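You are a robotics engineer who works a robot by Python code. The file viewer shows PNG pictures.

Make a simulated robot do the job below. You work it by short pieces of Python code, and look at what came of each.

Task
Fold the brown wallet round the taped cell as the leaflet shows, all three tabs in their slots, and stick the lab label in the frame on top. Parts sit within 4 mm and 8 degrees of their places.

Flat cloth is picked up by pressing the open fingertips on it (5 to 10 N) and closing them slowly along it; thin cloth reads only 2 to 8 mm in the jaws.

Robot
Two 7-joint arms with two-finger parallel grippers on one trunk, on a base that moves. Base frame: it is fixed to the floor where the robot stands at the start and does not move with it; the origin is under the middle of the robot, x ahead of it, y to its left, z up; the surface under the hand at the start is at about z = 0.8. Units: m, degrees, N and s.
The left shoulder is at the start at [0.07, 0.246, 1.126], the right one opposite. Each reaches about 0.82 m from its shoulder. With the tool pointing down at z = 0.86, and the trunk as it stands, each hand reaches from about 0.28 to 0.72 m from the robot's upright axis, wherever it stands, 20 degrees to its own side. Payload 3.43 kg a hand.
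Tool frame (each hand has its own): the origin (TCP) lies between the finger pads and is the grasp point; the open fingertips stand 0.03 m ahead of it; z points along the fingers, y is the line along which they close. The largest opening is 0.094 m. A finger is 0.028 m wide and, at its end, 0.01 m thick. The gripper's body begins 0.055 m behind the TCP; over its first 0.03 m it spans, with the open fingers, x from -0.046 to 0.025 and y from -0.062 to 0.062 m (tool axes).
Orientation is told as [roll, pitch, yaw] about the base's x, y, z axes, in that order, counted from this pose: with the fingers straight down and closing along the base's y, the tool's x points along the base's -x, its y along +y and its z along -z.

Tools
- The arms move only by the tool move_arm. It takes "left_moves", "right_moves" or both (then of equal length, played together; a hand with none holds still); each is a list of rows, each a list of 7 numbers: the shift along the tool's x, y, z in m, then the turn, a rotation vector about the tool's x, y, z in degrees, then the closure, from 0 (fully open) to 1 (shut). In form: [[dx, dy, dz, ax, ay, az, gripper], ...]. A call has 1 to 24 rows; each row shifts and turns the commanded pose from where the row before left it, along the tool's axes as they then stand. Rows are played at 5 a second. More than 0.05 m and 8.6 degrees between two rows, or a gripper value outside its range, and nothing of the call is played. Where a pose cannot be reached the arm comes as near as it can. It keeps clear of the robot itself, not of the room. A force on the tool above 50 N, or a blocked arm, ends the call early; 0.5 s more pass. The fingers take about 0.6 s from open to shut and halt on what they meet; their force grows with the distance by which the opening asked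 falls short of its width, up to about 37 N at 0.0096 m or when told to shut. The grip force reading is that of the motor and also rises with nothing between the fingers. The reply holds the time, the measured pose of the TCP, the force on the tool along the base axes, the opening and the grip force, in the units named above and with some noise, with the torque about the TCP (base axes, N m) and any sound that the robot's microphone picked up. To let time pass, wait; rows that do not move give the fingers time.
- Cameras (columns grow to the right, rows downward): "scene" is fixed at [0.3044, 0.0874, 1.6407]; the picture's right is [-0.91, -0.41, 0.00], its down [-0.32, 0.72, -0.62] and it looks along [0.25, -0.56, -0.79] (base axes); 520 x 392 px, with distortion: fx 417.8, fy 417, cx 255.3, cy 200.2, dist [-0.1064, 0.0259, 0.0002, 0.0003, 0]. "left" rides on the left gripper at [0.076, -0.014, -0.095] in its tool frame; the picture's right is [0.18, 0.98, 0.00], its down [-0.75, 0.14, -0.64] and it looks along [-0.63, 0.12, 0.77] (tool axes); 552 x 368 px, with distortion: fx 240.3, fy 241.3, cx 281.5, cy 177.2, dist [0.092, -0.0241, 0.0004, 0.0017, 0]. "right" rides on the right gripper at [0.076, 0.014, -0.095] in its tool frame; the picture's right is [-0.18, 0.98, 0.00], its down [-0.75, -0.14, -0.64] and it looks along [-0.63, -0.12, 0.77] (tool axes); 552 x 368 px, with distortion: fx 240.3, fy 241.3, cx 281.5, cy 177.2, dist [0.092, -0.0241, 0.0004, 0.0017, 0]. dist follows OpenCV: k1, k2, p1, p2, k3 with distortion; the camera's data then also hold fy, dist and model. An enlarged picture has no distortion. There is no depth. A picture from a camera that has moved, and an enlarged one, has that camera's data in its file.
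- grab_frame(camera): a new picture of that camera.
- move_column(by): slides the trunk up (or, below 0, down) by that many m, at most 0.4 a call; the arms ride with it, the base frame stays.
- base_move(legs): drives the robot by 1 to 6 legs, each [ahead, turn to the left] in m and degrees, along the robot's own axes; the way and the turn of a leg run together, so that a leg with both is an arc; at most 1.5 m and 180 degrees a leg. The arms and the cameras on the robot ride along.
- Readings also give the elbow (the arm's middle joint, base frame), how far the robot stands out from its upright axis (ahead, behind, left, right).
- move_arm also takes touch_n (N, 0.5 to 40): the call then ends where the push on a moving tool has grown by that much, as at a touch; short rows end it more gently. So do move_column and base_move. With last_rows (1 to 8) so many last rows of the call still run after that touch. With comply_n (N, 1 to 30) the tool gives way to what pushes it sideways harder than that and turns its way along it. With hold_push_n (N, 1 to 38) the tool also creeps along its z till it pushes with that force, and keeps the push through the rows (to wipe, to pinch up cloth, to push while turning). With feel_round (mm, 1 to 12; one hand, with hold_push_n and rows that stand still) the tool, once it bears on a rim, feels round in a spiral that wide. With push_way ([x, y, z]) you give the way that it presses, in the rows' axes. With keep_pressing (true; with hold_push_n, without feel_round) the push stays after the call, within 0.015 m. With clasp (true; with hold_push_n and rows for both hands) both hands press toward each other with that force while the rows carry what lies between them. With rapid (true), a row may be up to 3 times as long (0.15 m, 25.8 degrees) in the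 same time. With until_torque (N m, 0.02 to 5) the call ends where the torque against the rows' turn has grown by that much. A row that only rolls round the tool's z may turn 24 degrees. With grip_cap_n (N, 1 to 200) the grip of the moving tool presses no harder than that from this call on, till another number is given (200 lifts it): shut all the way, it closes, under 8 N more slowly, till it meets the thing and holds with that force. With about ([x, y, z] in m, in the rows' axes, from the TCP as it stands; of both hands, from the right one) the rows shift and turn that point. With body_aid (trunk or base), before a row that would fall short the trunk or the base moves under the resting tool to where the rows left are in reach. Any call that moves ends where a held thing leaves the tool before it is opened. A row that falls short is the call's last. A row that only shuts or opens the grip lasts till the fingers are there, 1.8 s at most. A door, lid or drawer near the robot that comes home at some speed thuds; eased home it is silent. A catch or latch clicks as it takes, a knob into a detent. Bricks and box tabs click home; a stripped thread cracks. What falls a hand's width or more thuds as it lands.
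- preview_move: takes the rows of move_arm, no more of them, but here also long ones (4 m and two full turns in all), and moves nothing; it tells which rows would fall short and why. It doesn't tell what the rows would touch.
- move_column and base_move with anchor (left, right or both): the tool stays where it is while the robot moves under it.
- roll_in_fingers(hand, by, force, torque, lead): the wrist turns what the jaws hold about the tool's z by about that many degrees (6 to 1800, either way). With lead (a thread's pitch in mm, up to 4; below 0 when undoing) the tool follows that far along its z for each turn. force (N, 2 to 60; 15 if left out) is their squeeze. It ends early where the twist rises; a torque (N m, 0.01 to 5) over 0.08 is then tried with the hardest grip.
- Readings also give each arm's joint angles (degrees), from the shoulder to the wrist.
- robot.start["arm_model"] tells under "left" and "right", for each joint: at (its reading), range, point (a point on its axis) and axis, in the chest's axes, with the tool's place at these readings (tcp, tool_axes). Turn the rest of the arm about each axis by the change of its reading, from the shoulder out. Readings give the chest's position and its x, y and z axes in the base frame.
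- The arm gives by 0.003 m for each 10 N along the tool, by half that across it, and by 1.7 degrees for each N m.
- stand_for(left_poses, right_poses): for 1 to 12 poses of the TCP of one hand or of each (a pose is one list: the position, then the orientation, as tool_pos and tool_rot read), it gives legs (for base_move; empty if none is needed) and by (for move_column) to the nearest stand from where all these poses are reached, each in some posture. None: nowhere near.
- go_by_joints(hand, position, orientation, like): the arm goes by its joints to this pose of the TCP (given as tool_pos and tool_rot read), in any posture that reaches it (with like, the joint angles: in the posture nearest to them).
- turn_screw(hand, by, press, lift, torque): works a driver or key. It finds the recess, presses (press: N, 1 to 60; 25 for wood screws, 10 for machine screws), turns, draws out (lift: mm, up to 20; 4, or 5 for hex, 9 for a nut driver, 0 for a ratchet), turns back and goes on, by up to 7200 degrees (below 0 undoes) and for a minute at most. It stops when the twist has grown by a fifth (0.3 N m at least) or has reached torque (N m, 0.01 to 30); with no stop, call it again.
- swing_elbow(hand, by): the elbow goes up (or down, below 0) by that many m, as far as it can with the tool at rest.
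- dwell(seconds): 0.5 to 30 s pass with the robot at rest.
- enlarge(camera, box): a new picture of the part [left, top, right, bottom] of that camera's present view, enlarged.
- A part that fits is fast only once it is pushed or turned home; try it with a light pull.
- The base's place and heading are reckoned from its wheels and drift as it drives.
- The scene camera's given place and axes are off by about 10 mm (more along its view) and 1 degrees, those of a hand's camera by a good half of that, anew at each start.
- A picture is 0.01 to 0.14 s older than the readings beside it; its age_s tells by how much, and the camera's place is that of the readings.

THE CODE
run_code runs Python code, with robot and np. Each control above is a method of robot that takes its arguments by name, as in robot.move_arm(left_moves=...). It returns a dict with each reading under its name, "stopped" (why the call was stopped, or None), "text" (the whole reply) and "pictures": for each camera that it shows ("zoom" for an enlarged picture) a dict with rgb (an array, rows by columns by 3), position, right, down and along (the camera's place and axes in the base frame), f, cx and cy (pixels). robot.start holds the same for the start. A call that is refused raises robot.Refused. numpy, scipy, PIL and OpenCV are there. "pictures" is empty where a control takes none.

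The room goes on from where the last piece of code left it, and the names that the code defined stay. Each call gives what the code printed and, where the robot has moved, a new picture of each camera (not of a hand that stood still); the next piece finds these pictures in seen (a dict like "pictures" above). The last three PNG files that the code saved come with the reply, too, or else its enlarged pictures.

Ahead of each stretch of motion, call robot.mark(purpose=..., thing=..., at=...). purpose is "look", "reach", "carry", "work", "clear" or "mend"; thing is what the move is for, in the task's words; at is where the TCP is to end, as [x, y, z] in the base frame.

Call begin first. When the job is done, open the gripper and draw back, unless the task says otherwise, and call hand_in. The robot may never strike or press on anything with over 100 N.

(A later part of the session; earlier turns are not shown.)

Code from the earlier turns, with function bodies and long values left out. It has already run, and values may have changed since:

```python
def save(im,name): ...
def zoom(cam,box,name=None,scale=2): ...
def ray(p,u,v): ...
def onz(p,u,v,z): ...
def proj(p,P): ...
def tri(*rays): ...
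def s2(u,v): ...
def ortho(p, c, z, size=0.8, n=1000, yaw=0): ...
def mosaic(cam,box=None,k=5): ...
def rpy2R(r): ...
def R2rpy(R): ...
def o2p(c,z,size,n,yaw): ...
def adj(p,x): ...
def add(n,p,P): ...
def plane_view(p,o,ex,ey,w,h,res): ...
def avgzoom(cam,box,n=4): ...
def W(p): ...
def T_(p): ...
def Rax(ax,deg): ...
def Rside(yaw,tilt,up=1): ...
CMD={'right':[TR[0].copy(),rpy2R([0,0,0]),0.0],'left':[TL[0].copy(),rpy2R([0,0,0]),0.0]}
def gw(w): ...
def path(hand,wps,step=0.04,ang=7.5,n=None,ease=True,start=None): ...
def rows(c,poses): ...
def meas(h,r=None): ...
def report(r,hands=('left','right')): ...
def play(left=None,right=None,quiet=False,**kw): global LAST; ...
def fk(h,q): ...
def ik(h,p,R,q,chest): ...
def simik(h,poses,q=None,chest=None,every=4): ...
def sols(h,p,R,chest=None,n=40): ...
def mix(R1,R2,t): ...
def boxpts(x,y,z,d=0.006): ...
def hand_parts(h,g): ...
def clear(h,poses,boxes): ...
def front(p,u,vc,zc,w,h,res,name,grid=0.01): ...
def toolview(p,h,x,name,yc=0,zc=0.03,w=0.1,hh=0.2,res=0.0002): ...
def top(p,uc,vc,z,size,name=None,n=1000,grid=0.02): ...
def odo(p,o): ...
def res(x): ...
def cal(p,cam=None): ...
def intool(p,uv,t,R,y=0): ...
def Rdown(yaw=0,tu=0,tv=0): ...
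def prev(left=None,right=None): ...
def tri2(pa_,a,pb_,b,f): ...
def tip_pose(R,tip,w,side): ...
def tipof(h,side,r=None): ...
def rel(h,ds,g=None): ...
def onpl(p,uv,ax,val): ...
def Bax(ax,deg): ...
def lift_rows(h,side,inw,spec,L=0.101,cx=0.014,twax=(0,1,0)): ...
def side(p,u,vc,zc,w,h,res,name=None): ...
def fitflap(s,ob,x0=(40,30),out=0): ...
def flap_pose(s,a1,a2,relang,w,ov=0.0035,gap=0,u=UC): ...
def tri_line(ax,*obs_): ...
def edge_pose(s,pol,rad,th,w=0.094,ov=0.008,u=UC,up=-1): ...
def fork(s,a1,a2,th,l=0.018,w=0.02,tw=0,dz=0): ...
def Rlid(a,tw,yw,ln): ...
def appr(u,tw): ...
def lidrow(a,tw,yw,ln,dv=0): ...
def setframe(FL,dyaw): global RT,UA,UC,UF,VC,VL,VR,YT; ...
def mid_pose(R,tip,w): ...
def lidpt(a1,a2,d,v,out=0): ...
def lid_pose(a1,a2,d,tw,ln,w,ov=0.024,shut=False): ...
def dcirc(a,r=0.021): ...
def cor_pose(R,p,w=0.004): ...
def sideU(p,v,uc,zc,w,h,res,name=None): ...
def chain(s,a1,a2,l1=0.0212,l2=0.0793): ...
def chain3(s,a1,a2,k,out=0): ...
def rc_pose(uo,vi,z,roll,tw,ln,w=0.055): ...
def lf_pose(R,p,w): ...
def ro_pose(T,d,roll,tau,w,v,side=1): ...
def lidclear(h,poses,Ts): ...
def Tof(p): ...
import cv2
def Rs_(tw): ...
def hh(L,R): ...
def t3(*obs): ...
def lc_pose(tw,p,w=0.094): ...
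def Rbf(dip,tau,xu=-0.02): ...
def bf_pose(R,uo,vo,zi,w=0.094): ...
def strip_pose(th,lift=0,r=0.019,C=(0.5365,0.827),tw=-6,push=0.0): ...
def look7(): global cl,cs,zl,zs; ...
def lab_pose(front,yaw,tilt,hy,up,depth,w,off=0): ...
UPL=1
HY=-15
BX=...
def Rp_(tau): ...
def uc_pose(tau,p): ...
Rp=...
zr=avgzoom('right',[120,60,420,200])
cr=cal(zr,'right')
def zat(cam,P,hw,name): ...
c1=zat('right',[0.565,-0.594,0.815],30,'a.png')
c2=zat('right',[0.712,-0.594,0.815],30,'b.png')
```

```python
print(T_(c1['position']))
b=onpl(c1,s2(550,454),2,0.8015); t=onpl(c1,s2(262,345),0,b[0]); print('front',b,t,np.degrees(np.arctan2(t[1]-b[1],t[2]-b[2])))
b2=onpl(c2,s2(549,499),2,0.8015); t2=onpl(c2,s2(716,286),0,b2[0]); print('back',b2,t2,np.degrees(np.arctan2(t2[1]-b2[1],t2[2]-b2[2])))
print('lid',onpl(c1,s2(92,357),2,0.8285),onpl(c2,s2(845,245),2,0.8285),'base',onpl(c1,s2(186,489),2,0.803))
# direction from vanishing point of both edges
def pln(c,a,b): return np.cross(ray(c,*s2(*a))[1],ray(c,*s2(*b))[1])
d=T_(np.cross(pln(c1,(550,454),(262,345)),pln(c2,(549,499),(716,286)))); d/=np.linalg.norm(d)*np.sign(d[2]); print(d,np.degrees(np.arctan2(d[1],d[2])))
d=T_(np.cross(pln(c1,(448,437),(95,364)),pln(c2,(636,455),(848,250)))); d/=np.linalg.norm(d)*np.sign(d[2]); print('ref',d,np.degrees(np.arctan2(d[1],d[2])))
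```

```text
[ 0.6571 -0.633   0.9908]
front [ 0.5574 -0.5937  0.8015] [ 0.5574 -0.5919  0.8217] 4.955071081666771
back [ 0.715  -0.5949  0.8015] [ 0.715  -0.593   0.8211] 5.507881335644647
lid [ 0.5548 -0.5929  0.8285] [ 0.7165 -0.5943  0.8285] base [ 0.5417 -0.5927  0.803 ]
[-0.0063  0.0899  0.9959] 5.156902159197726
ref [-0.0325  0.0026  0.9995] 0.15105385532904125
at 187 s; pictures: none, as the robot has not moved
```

```python
CMD['left'][0],CMD['left'][1]=meas('left')
LF=np.array([0.7130,-0.1704,0.8762])
pk=lab_pose(LF,-1.3,0,HY,UPL,0.015,0.016,0.0)
Lp=path('left',[pk],step=0.012); Lp+=[Lp[-1]]
robot.mark(purpose='reach',thing='lab label',at=list(map(float,pk[0])))
r=play(Lp,None)
zl=zoom('left',[190,60,370,200],'b.png'); cl=cal(zl,'left')
zd=avgzoom('scene',[140,170,230,245]); cd=cal(zd,'scene'); top(cd,0.76,-0.172,0.876,0.16,'a.png',grid=0.01)
```

```text
t 188.2 stopped: None ["left joints allow a turn about the tool's z of: [80.0, -300.0]", 'stops so far: 1, the hardest at 69 N']
  left uvz [ 0.6987 -0.1628  0.8748] err mm [-0.5 -0.5 -1.4] deg [ 0.  -0.2  0.2] F [-0.3  0.1  1.1] M [ 0.03 -0.01  0.02] w 0.0172 0.0 q [106.2, -3.5, -23.3, 104.8, -52.9, 115.0, -105.1] elb [ 0.47 -0.24  1.18]
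at 188 s; pictures: scene, left, b.png, a.png
```

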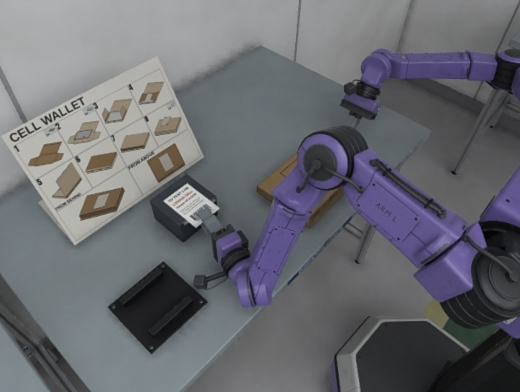

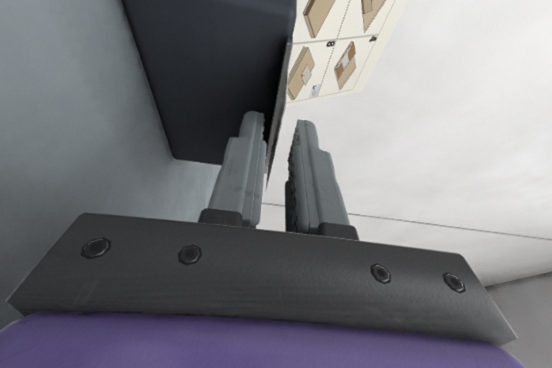

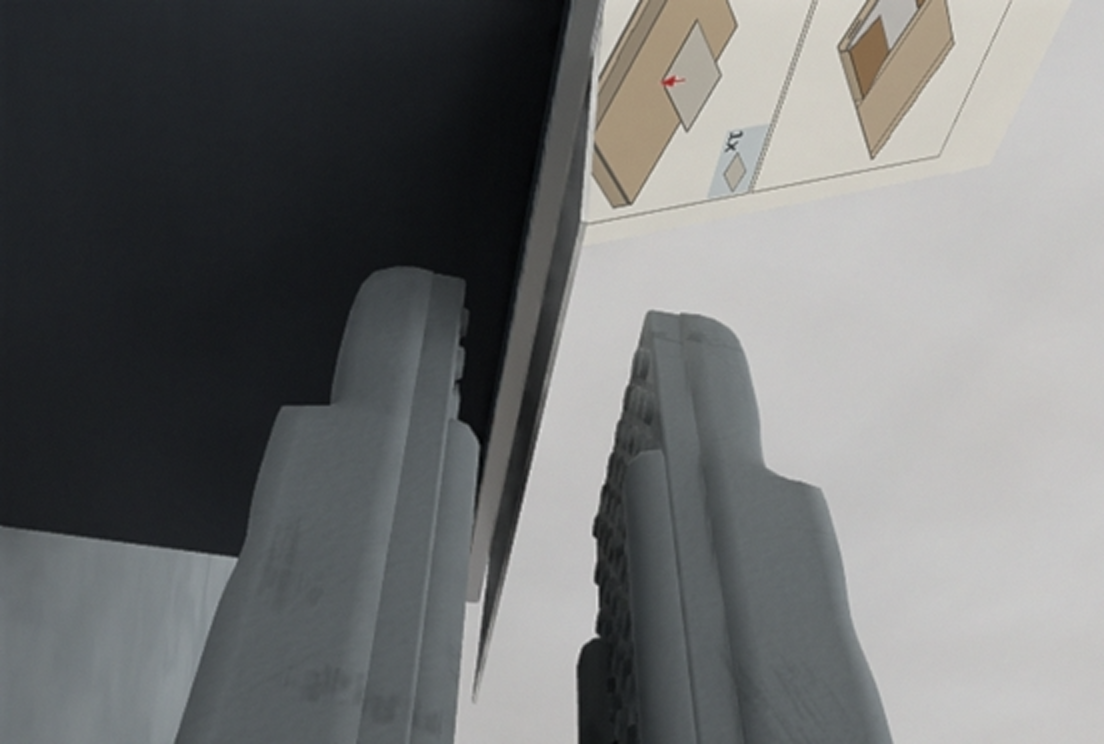

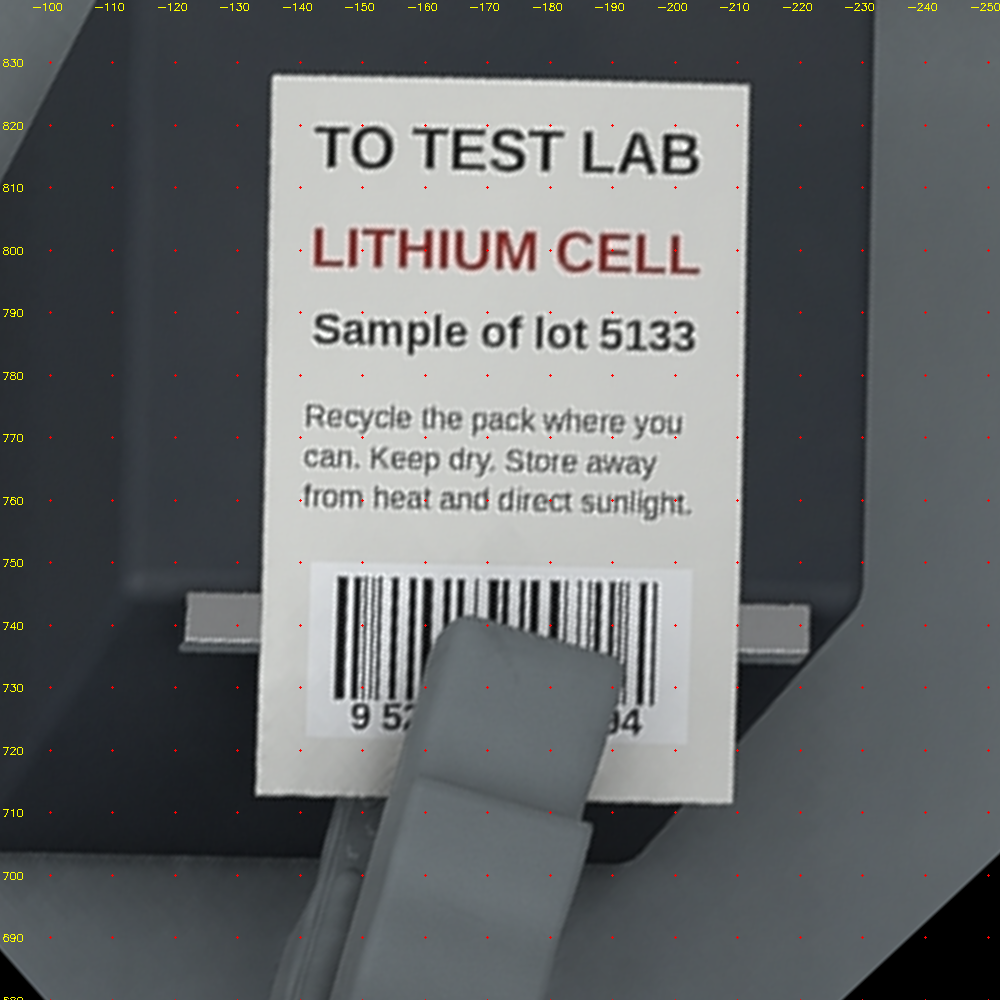

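```python
Lp=rel('left',[[0,0,0.0018]],0.9)+rel('left',[[0,0,0.0018]]*2,1.0)
r=play(Lp,None)
robot.mark(purpose='carry',thing='lab label',at=list(map(float,lab_pose([0.582,-0.472,0.848],0,10,HY,UPL,0.015,0)[0])))
Lp=rel('left',[[-0.001,0,0.001],[-0.004,0,0.004],[-0.008,0,0.008],[-0.013,-0.001,0.013],[-0.017,-0.003,0.017]])
r=play(Lp,None,touch_n=12)
zl=zoom('left',[150,0,420,200],'b.png'); zd=zoom('scene',[140,160,250,245],'a.png')
```

```text
t 188.9 stopped: None ["left joints allow a turn about the tool's z of: [80.0, -300.0]", 'stops so far: 1, the hardest at 69 N']
  left uvz [ 0.6998 -0.1617  0.8797] err mm [0.6 0.7 1.7] deg [-0.1 -0.2  0.1] F [-1.6 -2.   0.2] M [-0.04 -0.    0.03] w 0.0004 34.9 q [106.7, -3.6, -23.4, 105.1, -53.0, 114.6, -104.6] elb [ 0.47 -0.24  1.18]
t 190.7 stopped: None ["left joints allow a turn about the tool's z of: [80.0, -300.0]", 'stops so far: 1, the hardest at 69 N']
  left uvz [ 0.6834 -0.1658  0.895 ] err mm [ 1.2 -0.5  0. ] deg [-0.1 -0.2  0.2] F [-1.5  0.2 -0.1] M [-0.05  0.    0.02] w 0.0004 35.3 q [109.7, -5.7, -24.1, 110.9, -54.4, 118.2, -106.1] elb [ 0.46 -0.25  1.2 ]
at 191 s; pictures: scene, left, b.png, a.png
```

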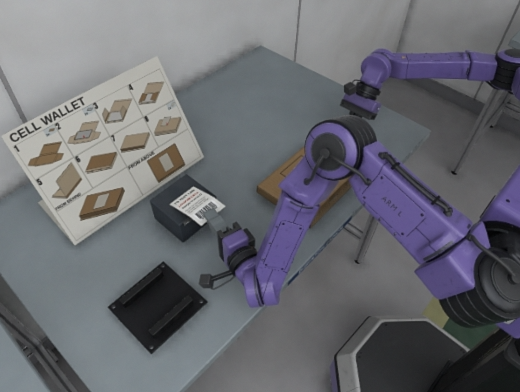

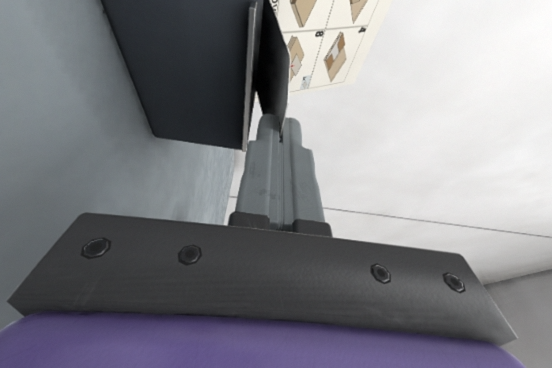

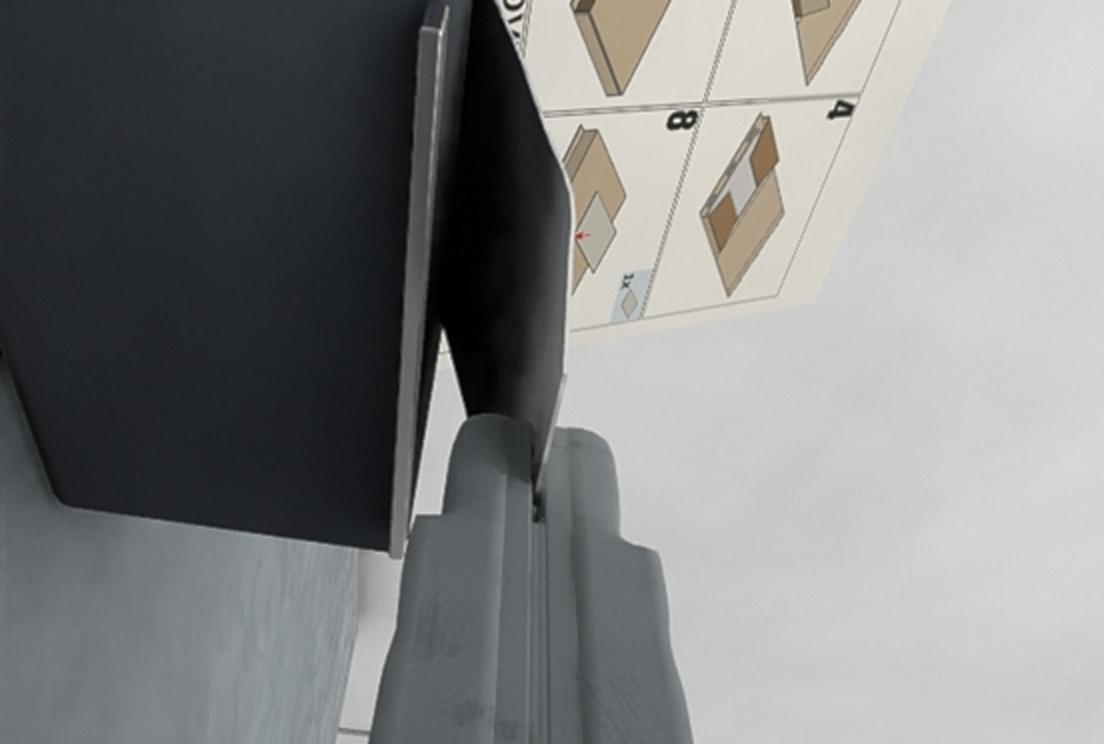

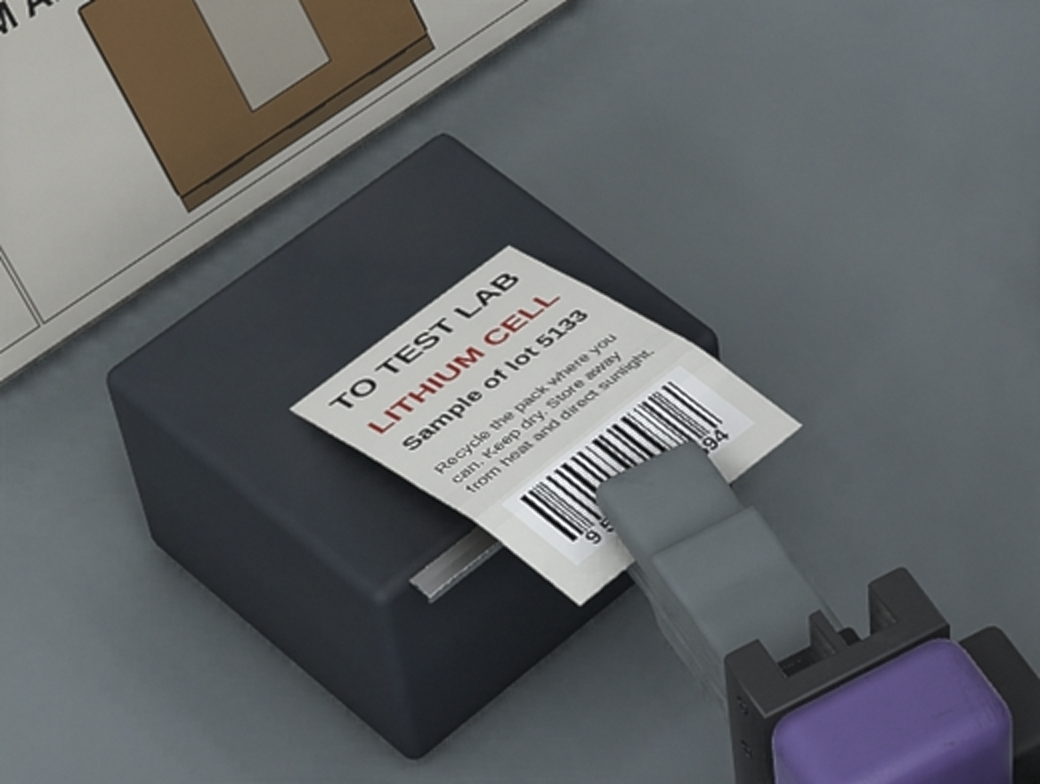

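```python
hov=lab_pose([0.583,-0.472,0.888],-0.4,7,HY,UPL,0.015,0.0)
Lp=path('left',[lab_pose([0.655,-0.21,0.918],-1.3,1,HY,UPL,0.015,0.0),lab_pose([0.595,-0.39,0.908],-0.6,5,HY,UPL,0.015,0.0),hov],step=0.025)
Rp=[CMD['right']]*3+path('right',[mid_pose(Rp_(58),[0.652,-0.605,0.882],0),mid_pose(Rp_(58),[0.678,-0.538,0.895],0)],step=0.015)
clear('left',Lp,BX); hh(Lp,Rp)
if prev(Lp,Rp):
    r=play(Lp,Rp)
    zs=zoom('scene',[255,135,355,215],'a.png'); zr=zoom('right',[100,0,360,170],'b.png'); zl=zoom('left',[130,0,380,200],'c.png')
```

```text
{'wallet': (0.0451, 'f-', 14), 'disp': (0.033, 'f-', 0), 'fix': (0.0393, 'cam', 0), 'bench': (0.0487, 'body', 14)}
hands [0.41  0.399 0.384 0.364 0.34  0.313 0.285 0.252 0.216 0.181 0.148 0.119 0.099 0.088 0.083]
15 every row is in reach
t 194.1 stopped: None ["left joints allow a turn about the tool's z of: [20.0, -360.0]", "right joints allow a turn about the tool's z of: [250.0, -90.0]", 'stops so far: 1, the hardest at 69 N']
  left uvz [ 0.5703 -0.4629  0.8913] err mm [1.1 1.2 1.6] deg [-0.1 -0.1  0. ] F [-0.5 -0.6 -0.4] M [ 0.    0.   -0.01] w 0.0004 35.6 q [117.0, -13.8, 28.3, 122.6, -22.7, 113.5, -142.8] elb [ 0.44 -0.32  1.23]
  right uvz [ 0.6785 -0.5547  0.9213] err mm [ 0.5 -0.8  0.9] deg [0.1 0.8 0.5] F [-0.6 -0.4 -0.2] M [-0.02  0.   -0.01] w 0.0001 27.7 q [82.1, 31.7, 94.5, 76.1, 86.0, 81.9, -78.1] elb [ 0.41 -0.85  1.09]
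at 194 s; pictures: scene, right, left, a.png, b.png, c.png
```

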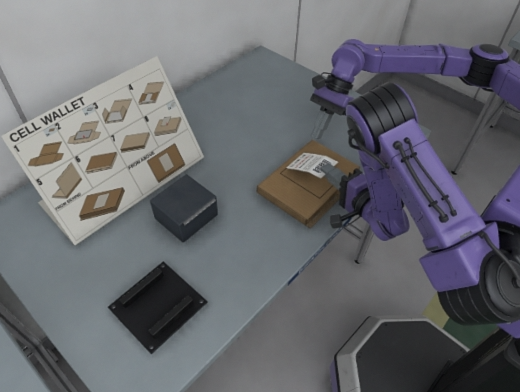

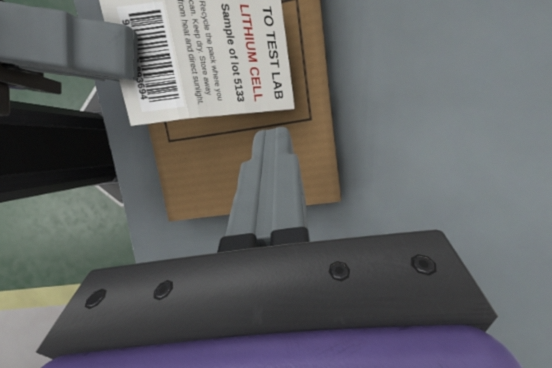

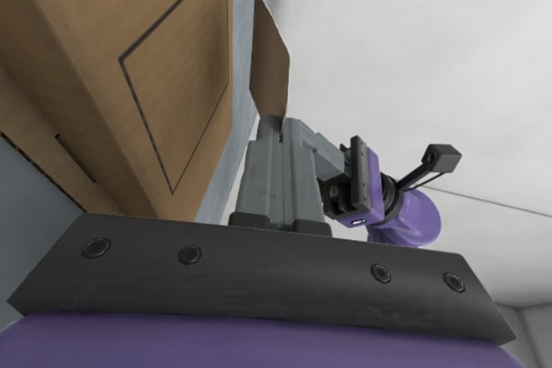

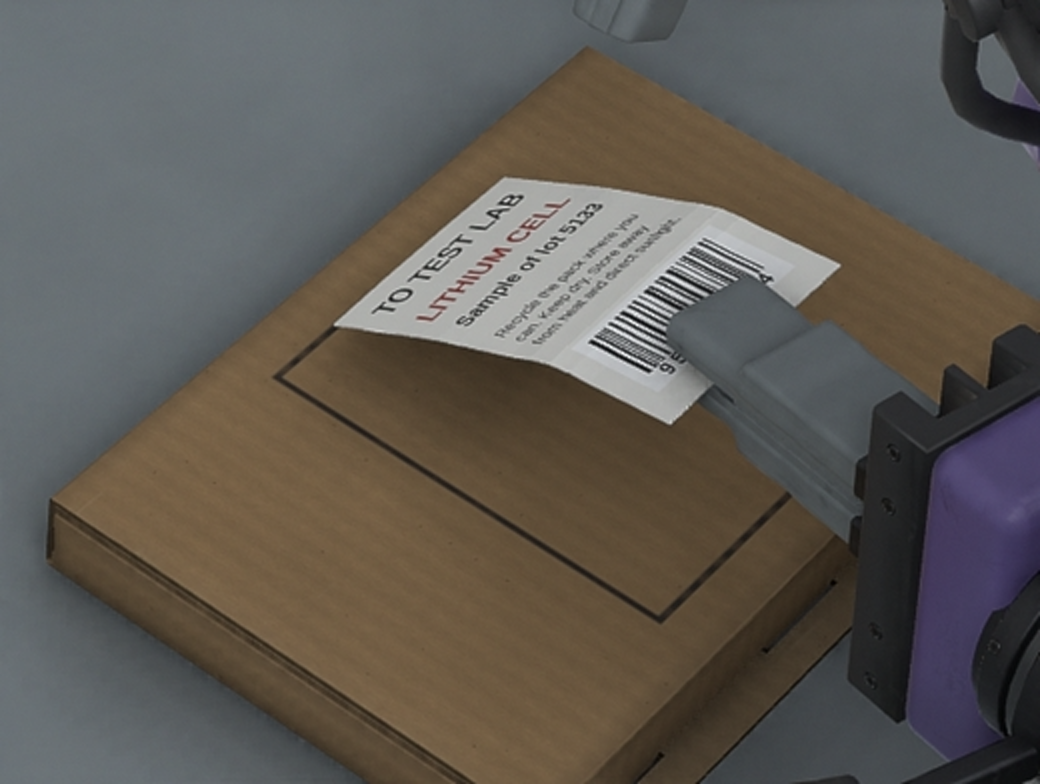

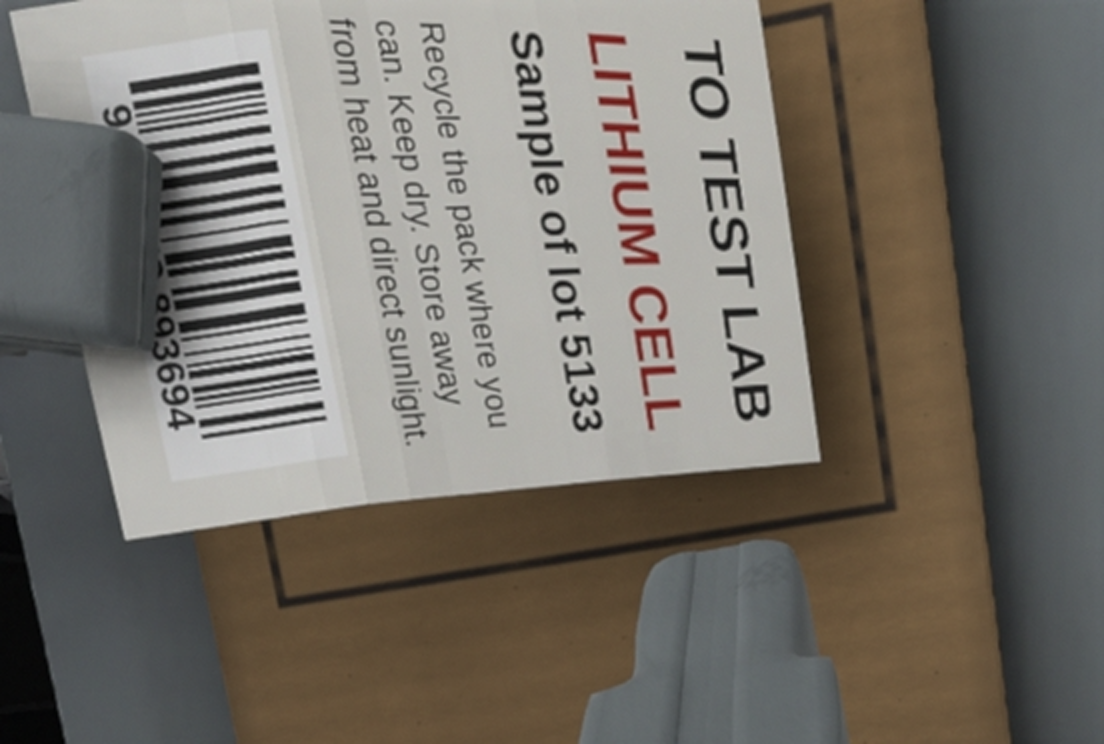

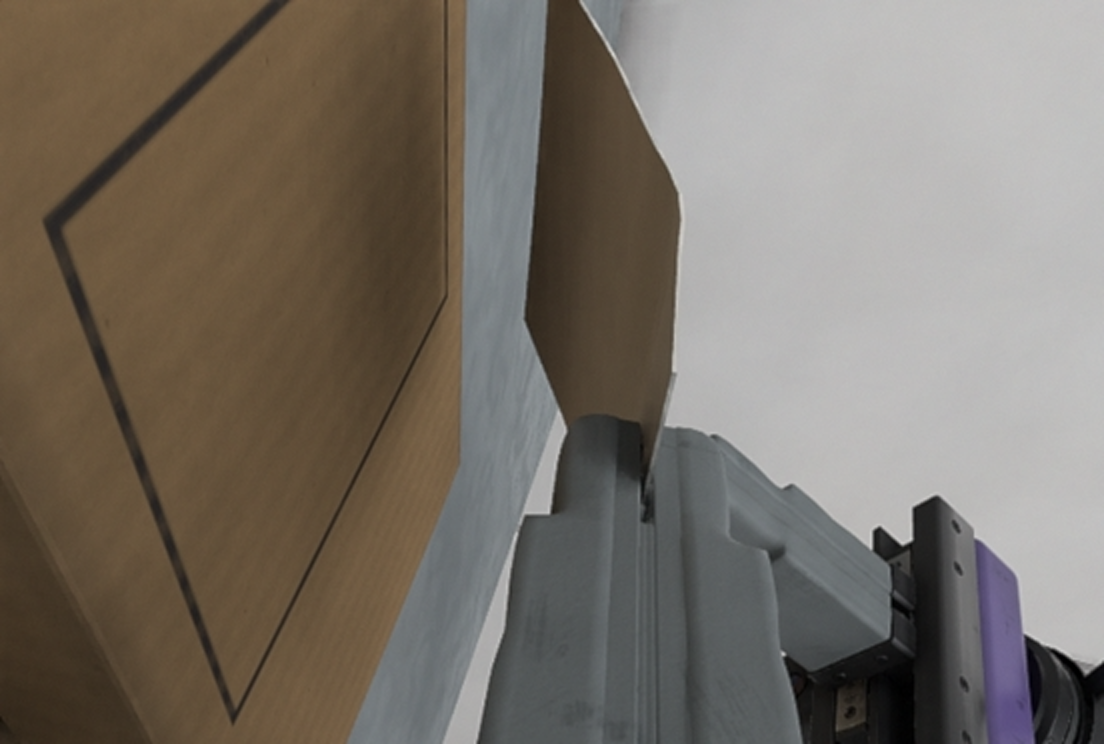

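```python
cs,cr,cl=cal(zs,'scene'),cal(zr,'right'),cal(zl,'left')
print('fBL',t3((cs,(278,378)),(cr,(826,9))))
print('fBR',t3((cl,(446,296)),(cr,(891,507))))
print('fFR',t3((cl,(234,720)),(cr,(282,602))))
print('fFL',t3((cl,(53,223)),(cs,(661,618))))
print('scene',onpl(cs,s2(278,378),2,.8285),onpl(cs,s2(661,618),2,.8285))
print('right',[onpl(cr,s2(*uv),2,.8285) for uv in [(826,9),(891,507),(282,602)]])
print('L tr',t3((cs,(505,178)),(cr,(820,461))),t3((cl,(525,319)),(cr,(820,461))))
print('L br',t3((cs,(840,265)),(cr,(126,540))))
print('L bl',t3((cs,(670,423)),(cr,(10,12))))
print('L mid r',t3((cs,(721,208)),(cr,(366,503))))
z=t3((cs,(505,178)),(cr,(820,461)))[0][2]; print('L tl',onpl(cs,s2(333,324),2,z))
```

```text
fBL (array([ 0.7028, -0.4277,  0.8264]), [0.0005, 0.0005])
fBR (array([ 0.7022, -0.5204,  0.8301]), [0.0008, 0.0008])
fFR (array([ 0.5736, -0.519 ,  0.8305]), [0.0012, 0.0012])
fFL (array([ 0.5701, -0.4241,  0.8334]), [0.0013, 0.0013])
scene [ 0.7012 -0.4262  0.8285] [ 0.572  -0.4262  0.8285]
right [array([ 0.7031, -0.4285,  0.8285]), array([ 0.7027, -0.5197,  0.8285]), array([ 0.5736, -0.5183,  0.8285])]
L tr (array([ 0.6906, -0.5118,  0.8495]), [0.0005, 0.0005]) (array([ 0.6907, -0.5126,  0.8529]), [0.0007, 0.0007])
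L br (array([ 0.5845, -0.5108,  0.8871]), [0.0003, 0.0003])
L bl (array([ 0.5853, -0.4349,  0.8875]), [0.0005, 0.0005])
L mid r (array([ 0.6221, -0.511 ,  0.8831]), [0.0005, 0.0005])
L tl [ 0.6911 -0.4357  0.8495]
at 194 s; pictures: none, as the robot has not moved
```

```python
L0=T_(meas('left')[0]); print(L0)
Lp=path('left',rel('left',[[0.004,0,-0.016]]),n=5); Lp+=[Lp[-1]]
r=play(Lp,None); print(T_(meas('left')[0])-L0)
zs=zoom('scene',[255,135,355,215],'a.png'); zr=zoom('right',[100,0,360,170],'b.png'); cs,cr=cal(zs,'scene'),cal(zr,'right')
```

```text
[ 0.5703 -0.4629  0.8913]
t 195.7 stopped: None ["left joints allow a turn about the tool's z of: [30.0, -360.0]", 'stops so far: 1, the hardest at 69 N']
  left uvz [ 0.5732 -0.4634  0.8739] err mm [-0.   0.8  0.2] deg [-0.1 -0.1 -0.1] F [ 0.3 -0.1  0.2] M [-0.02 -0.02 -0.03] w 0.0004 34.4 q [112.4, -11.3, 28.0, 120.1, -27.0, 114.6, -146.1] elb [ 0.45 -0.3   1.21]
[ 0.0029 -0.0005 -0.0174]
at 196 s; pictures: scene, left, a.png, b.png
```

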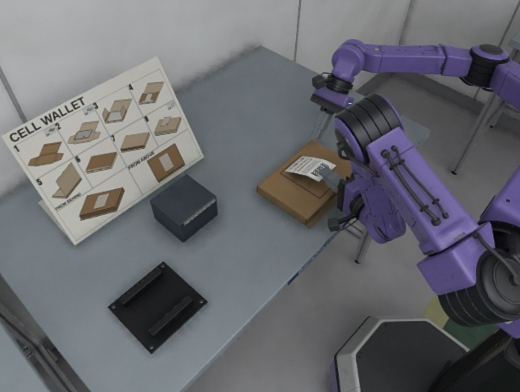

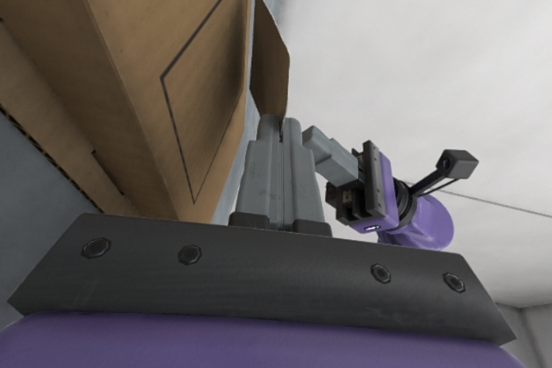

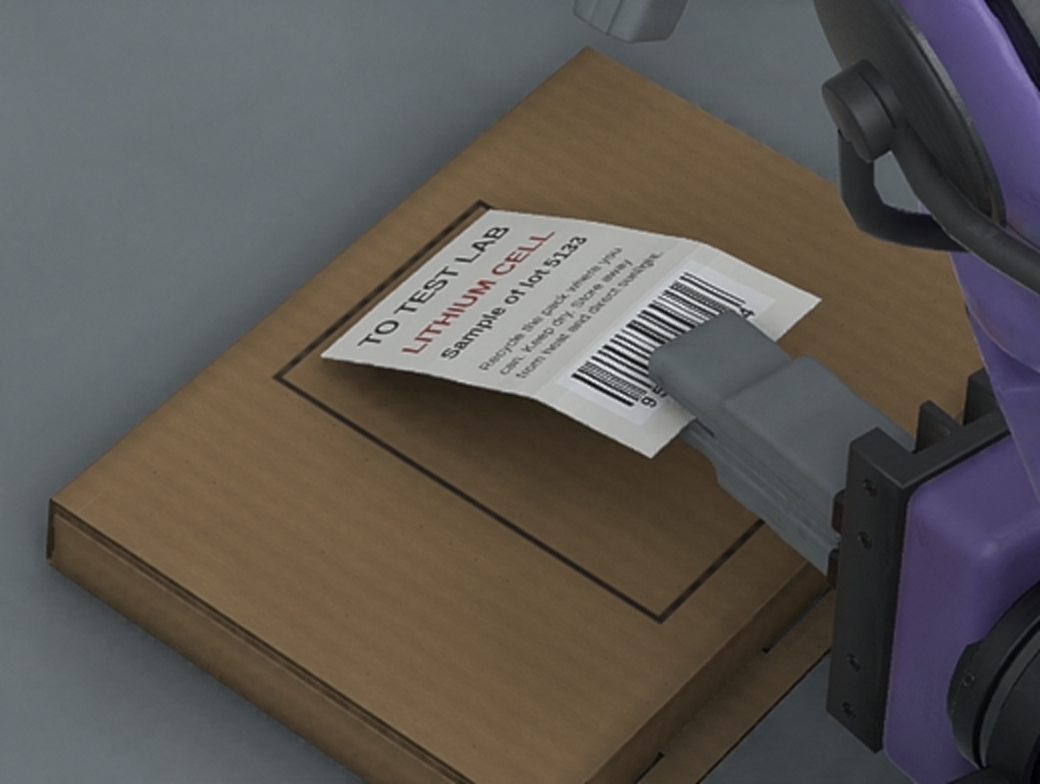

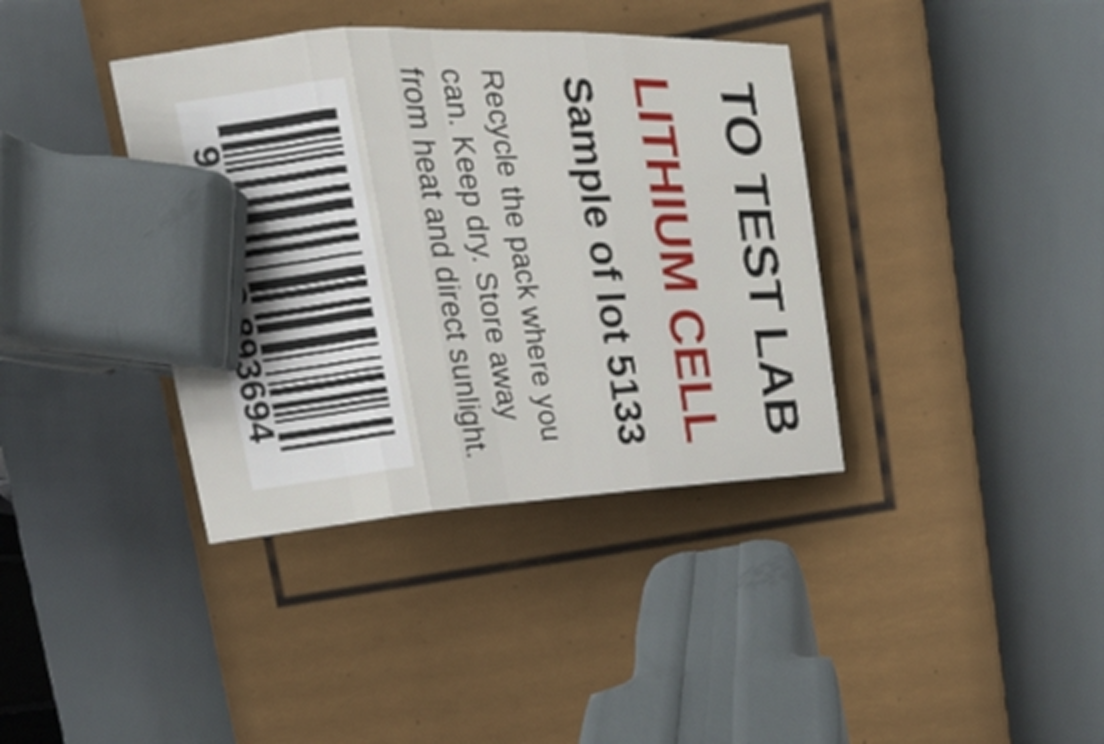

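```python
fBL=t3((cs,(278,378)),(cr,(825,8)))[0]; fBR=t3((cs,(483,204)),(cr,(890,506)))[0]
ltl=t3((cs,(319,355)),(cr,(787,44)))[0]; ltr=t3((cs,(489,210)),(cr,(844,471)))[0]
lbl=t3((cs,(651,458)),(cr,(109,61)))[0]; lbr=t3((cs,(821,299)),(cr,(209,544)))[0]
print(fBL,fBR,ltl-fBL,ltr-fBR,lbl,lbr)
```

```text
[ 0.7027 -0.4278  0.8263] [ 0.702  -0.5199  0.8259] [-0.0075 -0.0084  0.0078] [-0.0074  0.0074  0.0079] [ 0.5888 -0.4351  0.8715] [ 0.588  -0.5114  0.8715]
at 196 s; pictures: none, as the robot has not moved
```

```python
Lp=rel('left',[[0,0.0003,-0.002],[0,0.0005,-0.0055],[-0.0018,0.0005,-0.010],[-0.004,0.0005,-0.015],[-0.0056,0.0005,-0.020],[-0.0064,0.0005,-0.023]]); Lp+=[Lp[-1]]*2
Rp=path('right',[mid_pose(Rp_(70),[0.678,-0.503,0.882],0),mid_pose(Rp_(86),[0.677,-0.476,0.855],0)],n=8)
hh(Lp,Rp)
if prev(Lp,Rp):
    r=play(Lp,Rp)
    zs=zoom('scene',[255,135,355,215],'a.png'); zr=zoom('right',[60,0,380,210],'b.png'); zl=zoom('left',[130,0,380,200],'c.png'); cs,cr=cal(zs,'scene'),cal(zr,'right')
```

```text
hands [0.08  0.075 0.073 0.073 0.071 0.069 0.067 0.067]
8 every row is in reach
t 197.9 stopped: None ["left joints allow a turn about the tool's z of: [20.0, -360.0]", "right joints allow a turn about the tool's z of: [250.0, -100.0]", 'stops so far: 1, the hardest at 69 N']
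  left uvz [ 0.5671 -0.4628  0.8502] err mm [ 0.3  0.8 -0.5] deg [-0.1 -0.1 -0.1] F [-0.1  0.8 -0.4] M [-0.03  0.01  0.03] w 0.0004 35.0 q [108.4, -14.5, 25.4, 117.4, -28.0, 117.2, -145.1] elb [ 0.45 -0.32  1.19]
  right uvz [ 0.6765 -0.4798  0.8857] err mm [-0.5 -1.7  0.8] deg [0.2 0.4 0.6] F [ 0.3 -0.1  0.3] M [-0.01  0.02  0.01] w 0.0001 28.1 q [91.2, 6.6, 78.5, 61.7, 71.8, 92.8, -67.9] elb [ 0.45 -0.73  1.13]
at 198 s; pictures: scene, right, left, a.png, b.png, c.png
```

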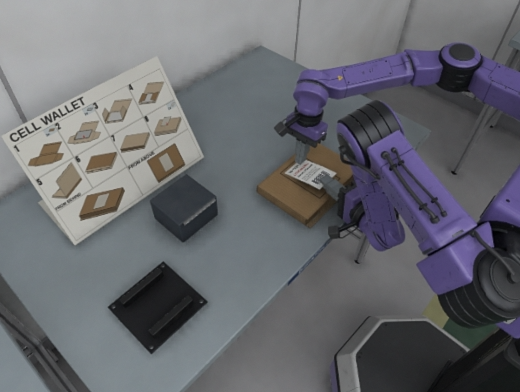

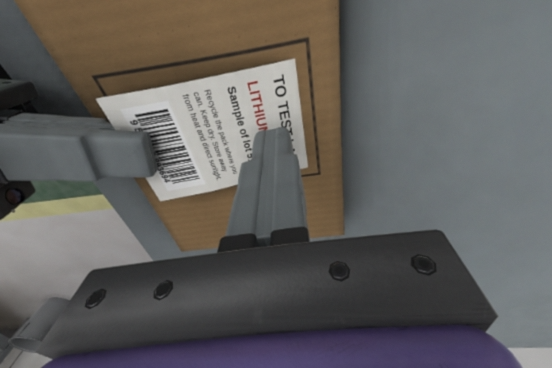

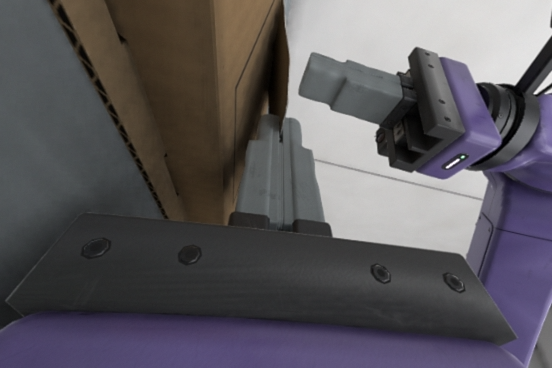

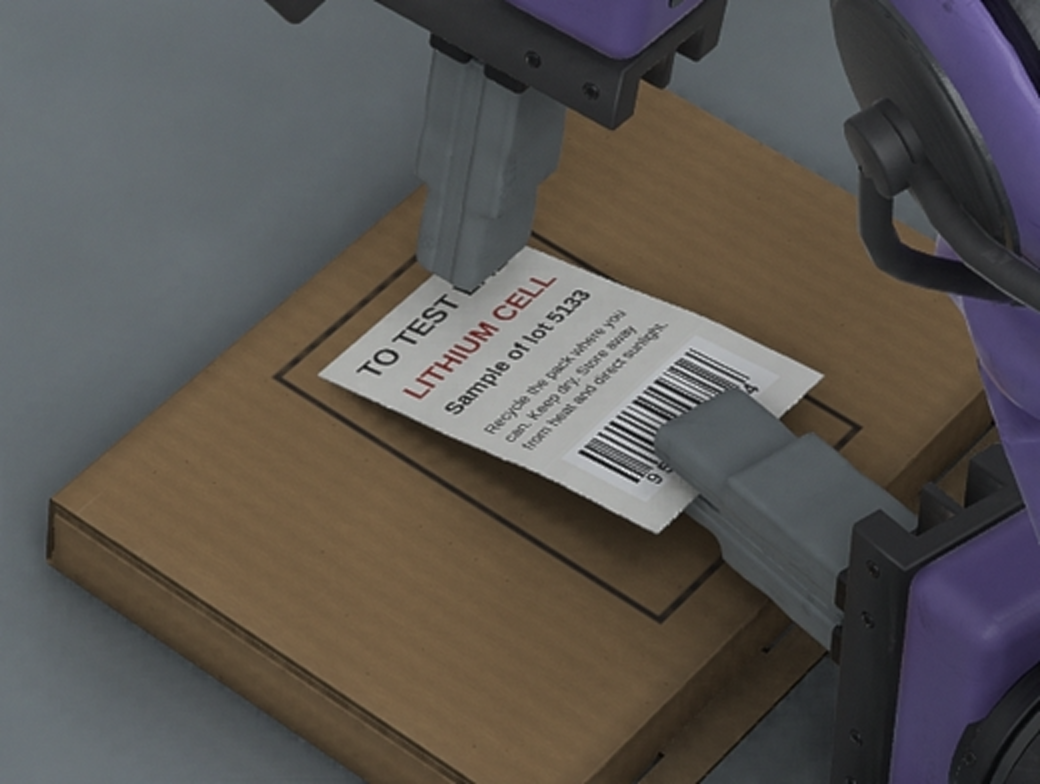

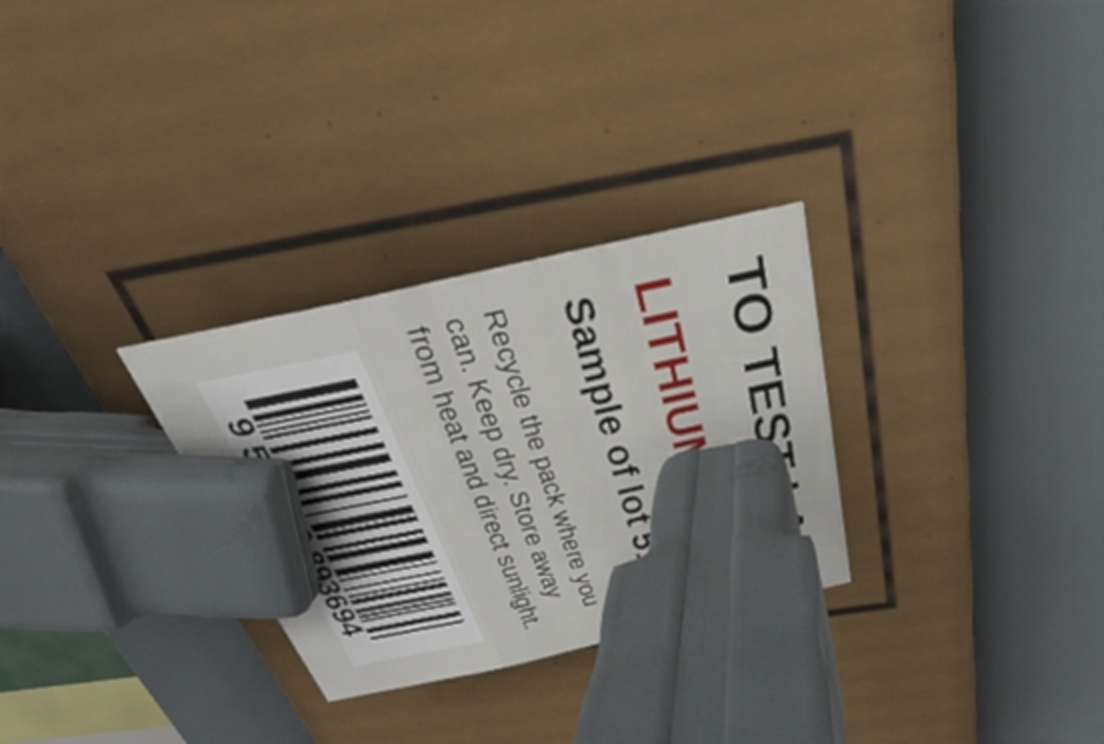

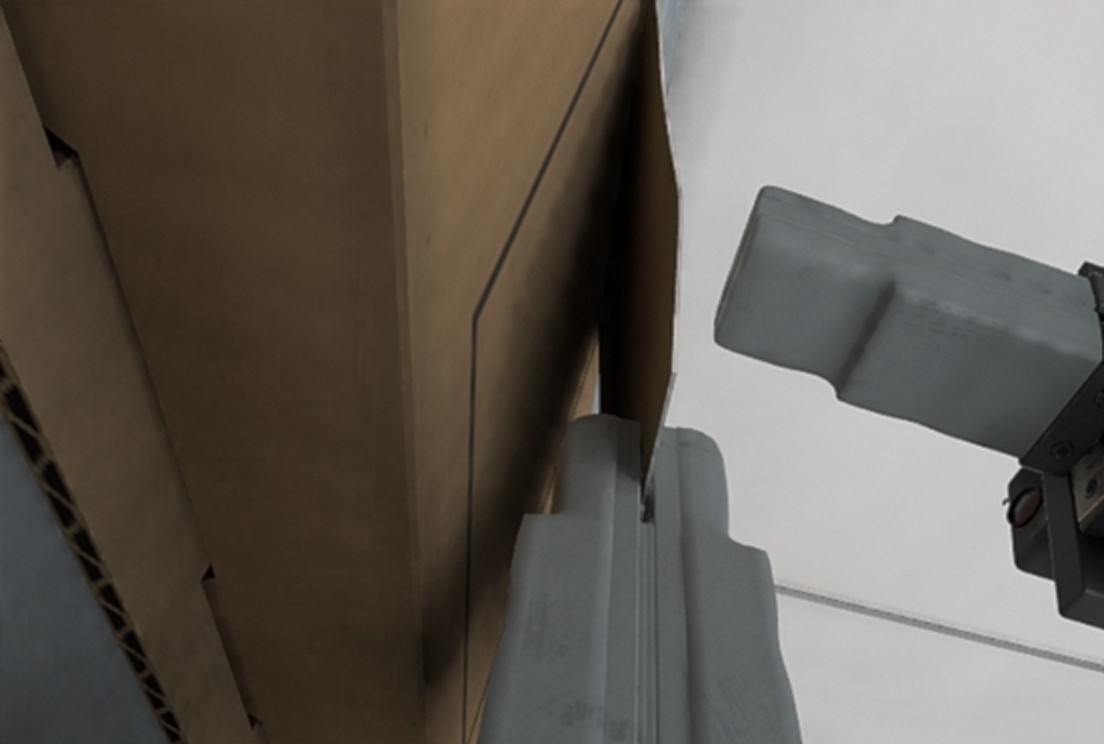

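```python
o=lambda c,uv,z=0.8285: onpl(c,s2(*uv),2,z)
print(o(cr,(845,137)),o(cr,(891,605)),o(cr,(113,276)))
print(o(cr,(802,201),.8288)-o(cr,(845,137)), o(cr,(850,582),.8288)-o(cr,(891,605)), o(cs,(317,374),.8288)-o(cs,(278,378)))
```

```text
[ 0.702  -0.4269  0.8285] [ 0.7012 -0.518   0.8285] [ 0.5737 -0.4257  0.8285]
[-0.008  -0.0079  0.0003] [-0.0081  0.0077  0.0003] [-0.0073 -0.0081  0.0003]
at 198 s; pictures: none, as the robot has not moved
```

```python
Rv=Rp_(89.8)
Rp=[mid_pose(Rp_(88),[0.678,-0.474,0.849],0)]+[mid_pose(Rv,[0.679,-0.472,z],0) for z in (0.840,0.833,0.830,0.828,0.8265,0.8255,0.8255,0.8255)]
robot.mark(purpose='work',thing='lab label, pressed into the frame',at=list(map(float,Rp[-1][0])))
r=play(None,Rp,touch_n=20); report(r,['left'])
zs=zoom('scene',[255,135,355,215],'a.png'); zl=zoom('left',[130,0,380,200],'c.png')
```

```text
t 200.3 stopped: None ["right joints allow a turn about the tool's z of: [250.0, -100.0]", 'stops so far: 1, the hardest at 69 N']
  right uvz [ 0.6777 -0.4719  0.8575] err mm [-1.3  0.2  2. ] deg [-0.2  0.3  0.4] F [-1.6 -1.1  5. ] M [-0.04  0.02  0.  ] w 0.0001 27.8 q [89.4, 1.6, 75.6, 56.0, 70.2, 93.0, -68.1] elb [ 0.45 -0.71  1.11]
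t 200.3 stopped: None ["right joints allow a turn about the tool's z of: [250.0, -100.0]", 'stops so far: 1, the hardest at 69 N']
  left uvz [ 0.5671 -0.4627  0.8502] err mm [ 0.3  0.9 -0.5] deg [-0.  -0.2 -0.1] F [ 1.1 -0.5 -0.8] M [ 0.06  0.03 -0.02] w 0.0004 35.4 q [108.4, -14.4, 25.4, 117.3, -27.9, 117.0, -145.2] elb [ 0.45 -0.32  1.19]
at 200 s; pictures: scene, right, a.png, c.png
```

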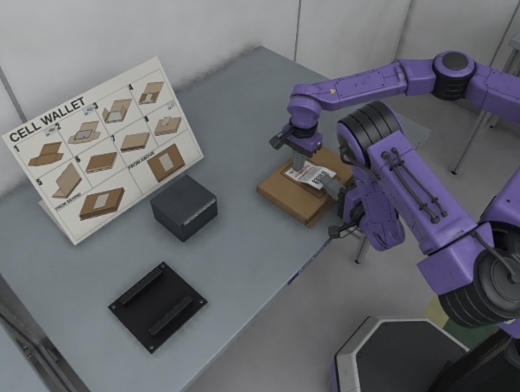

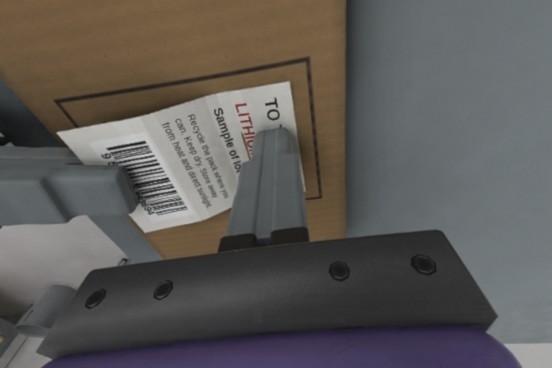

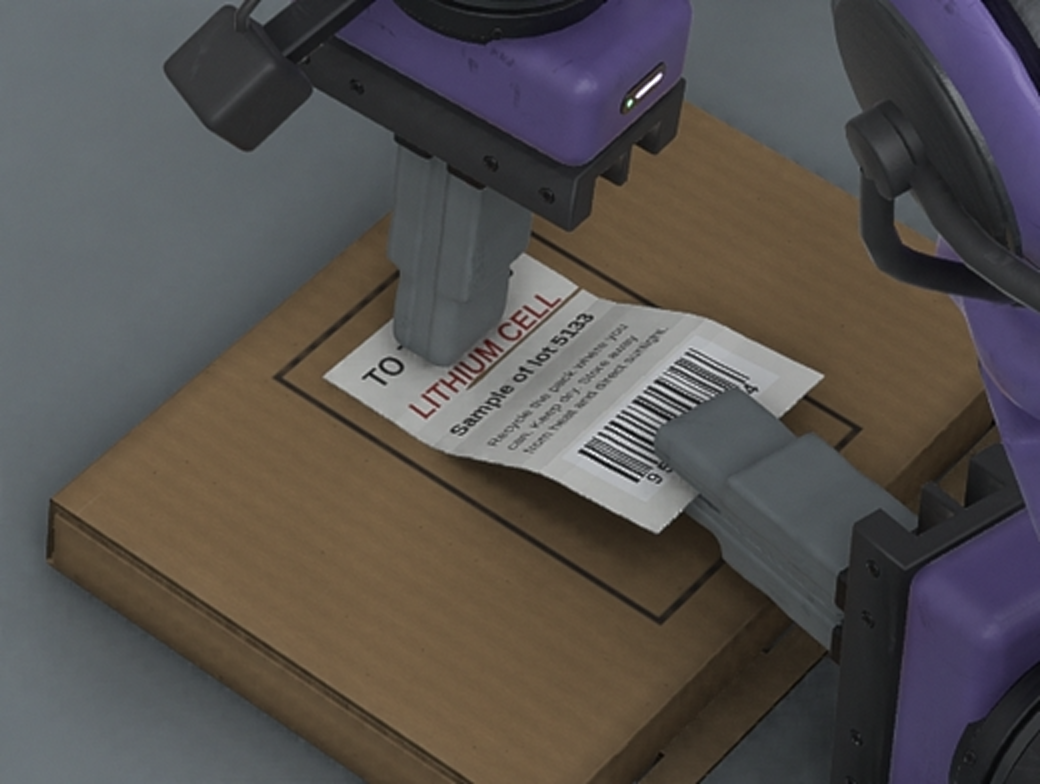

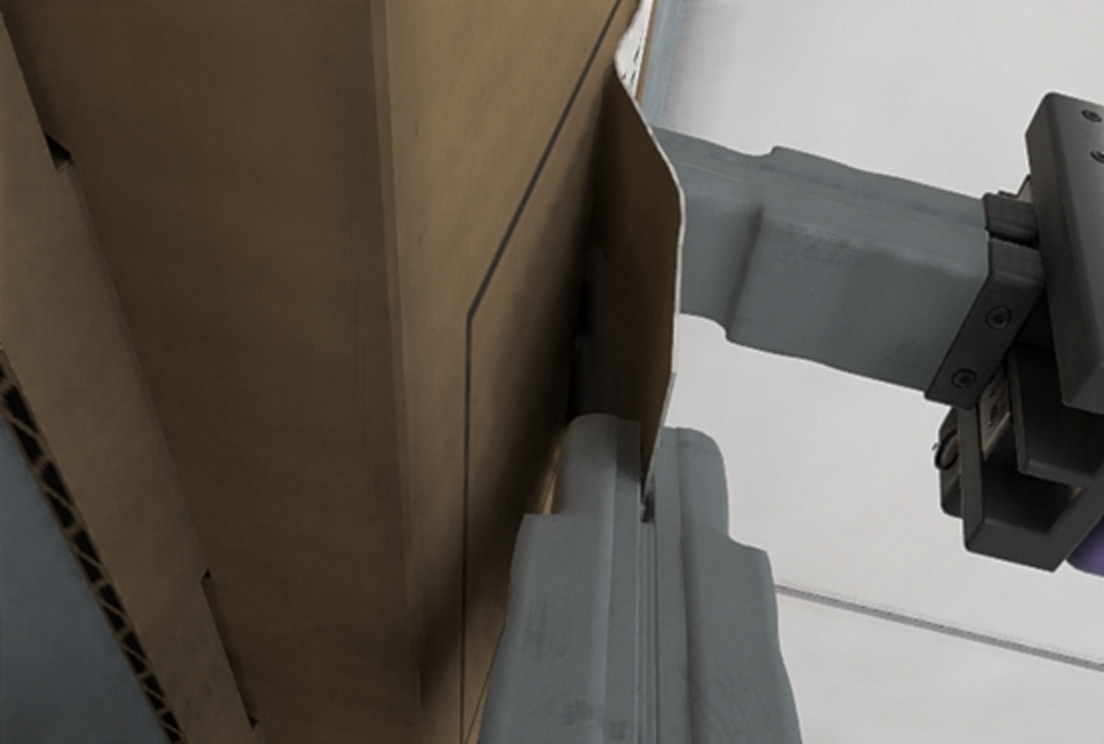

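```python
zs=avgzoom('scene',[272,155,312,185]); cs=cal(zs,'scene'); top(cs,0.69,-0.44,0.8280,0.05,'a.png',grid=0.005)
c1=zat('right',[0.69,-0.44,0.828],45,'c.png'); top(c1,0.69,-0.44,0.8280,0.05,'b.png',grid=0.005)
```

```text
at 200 s; pictures: a.png, c.png, b.png
```

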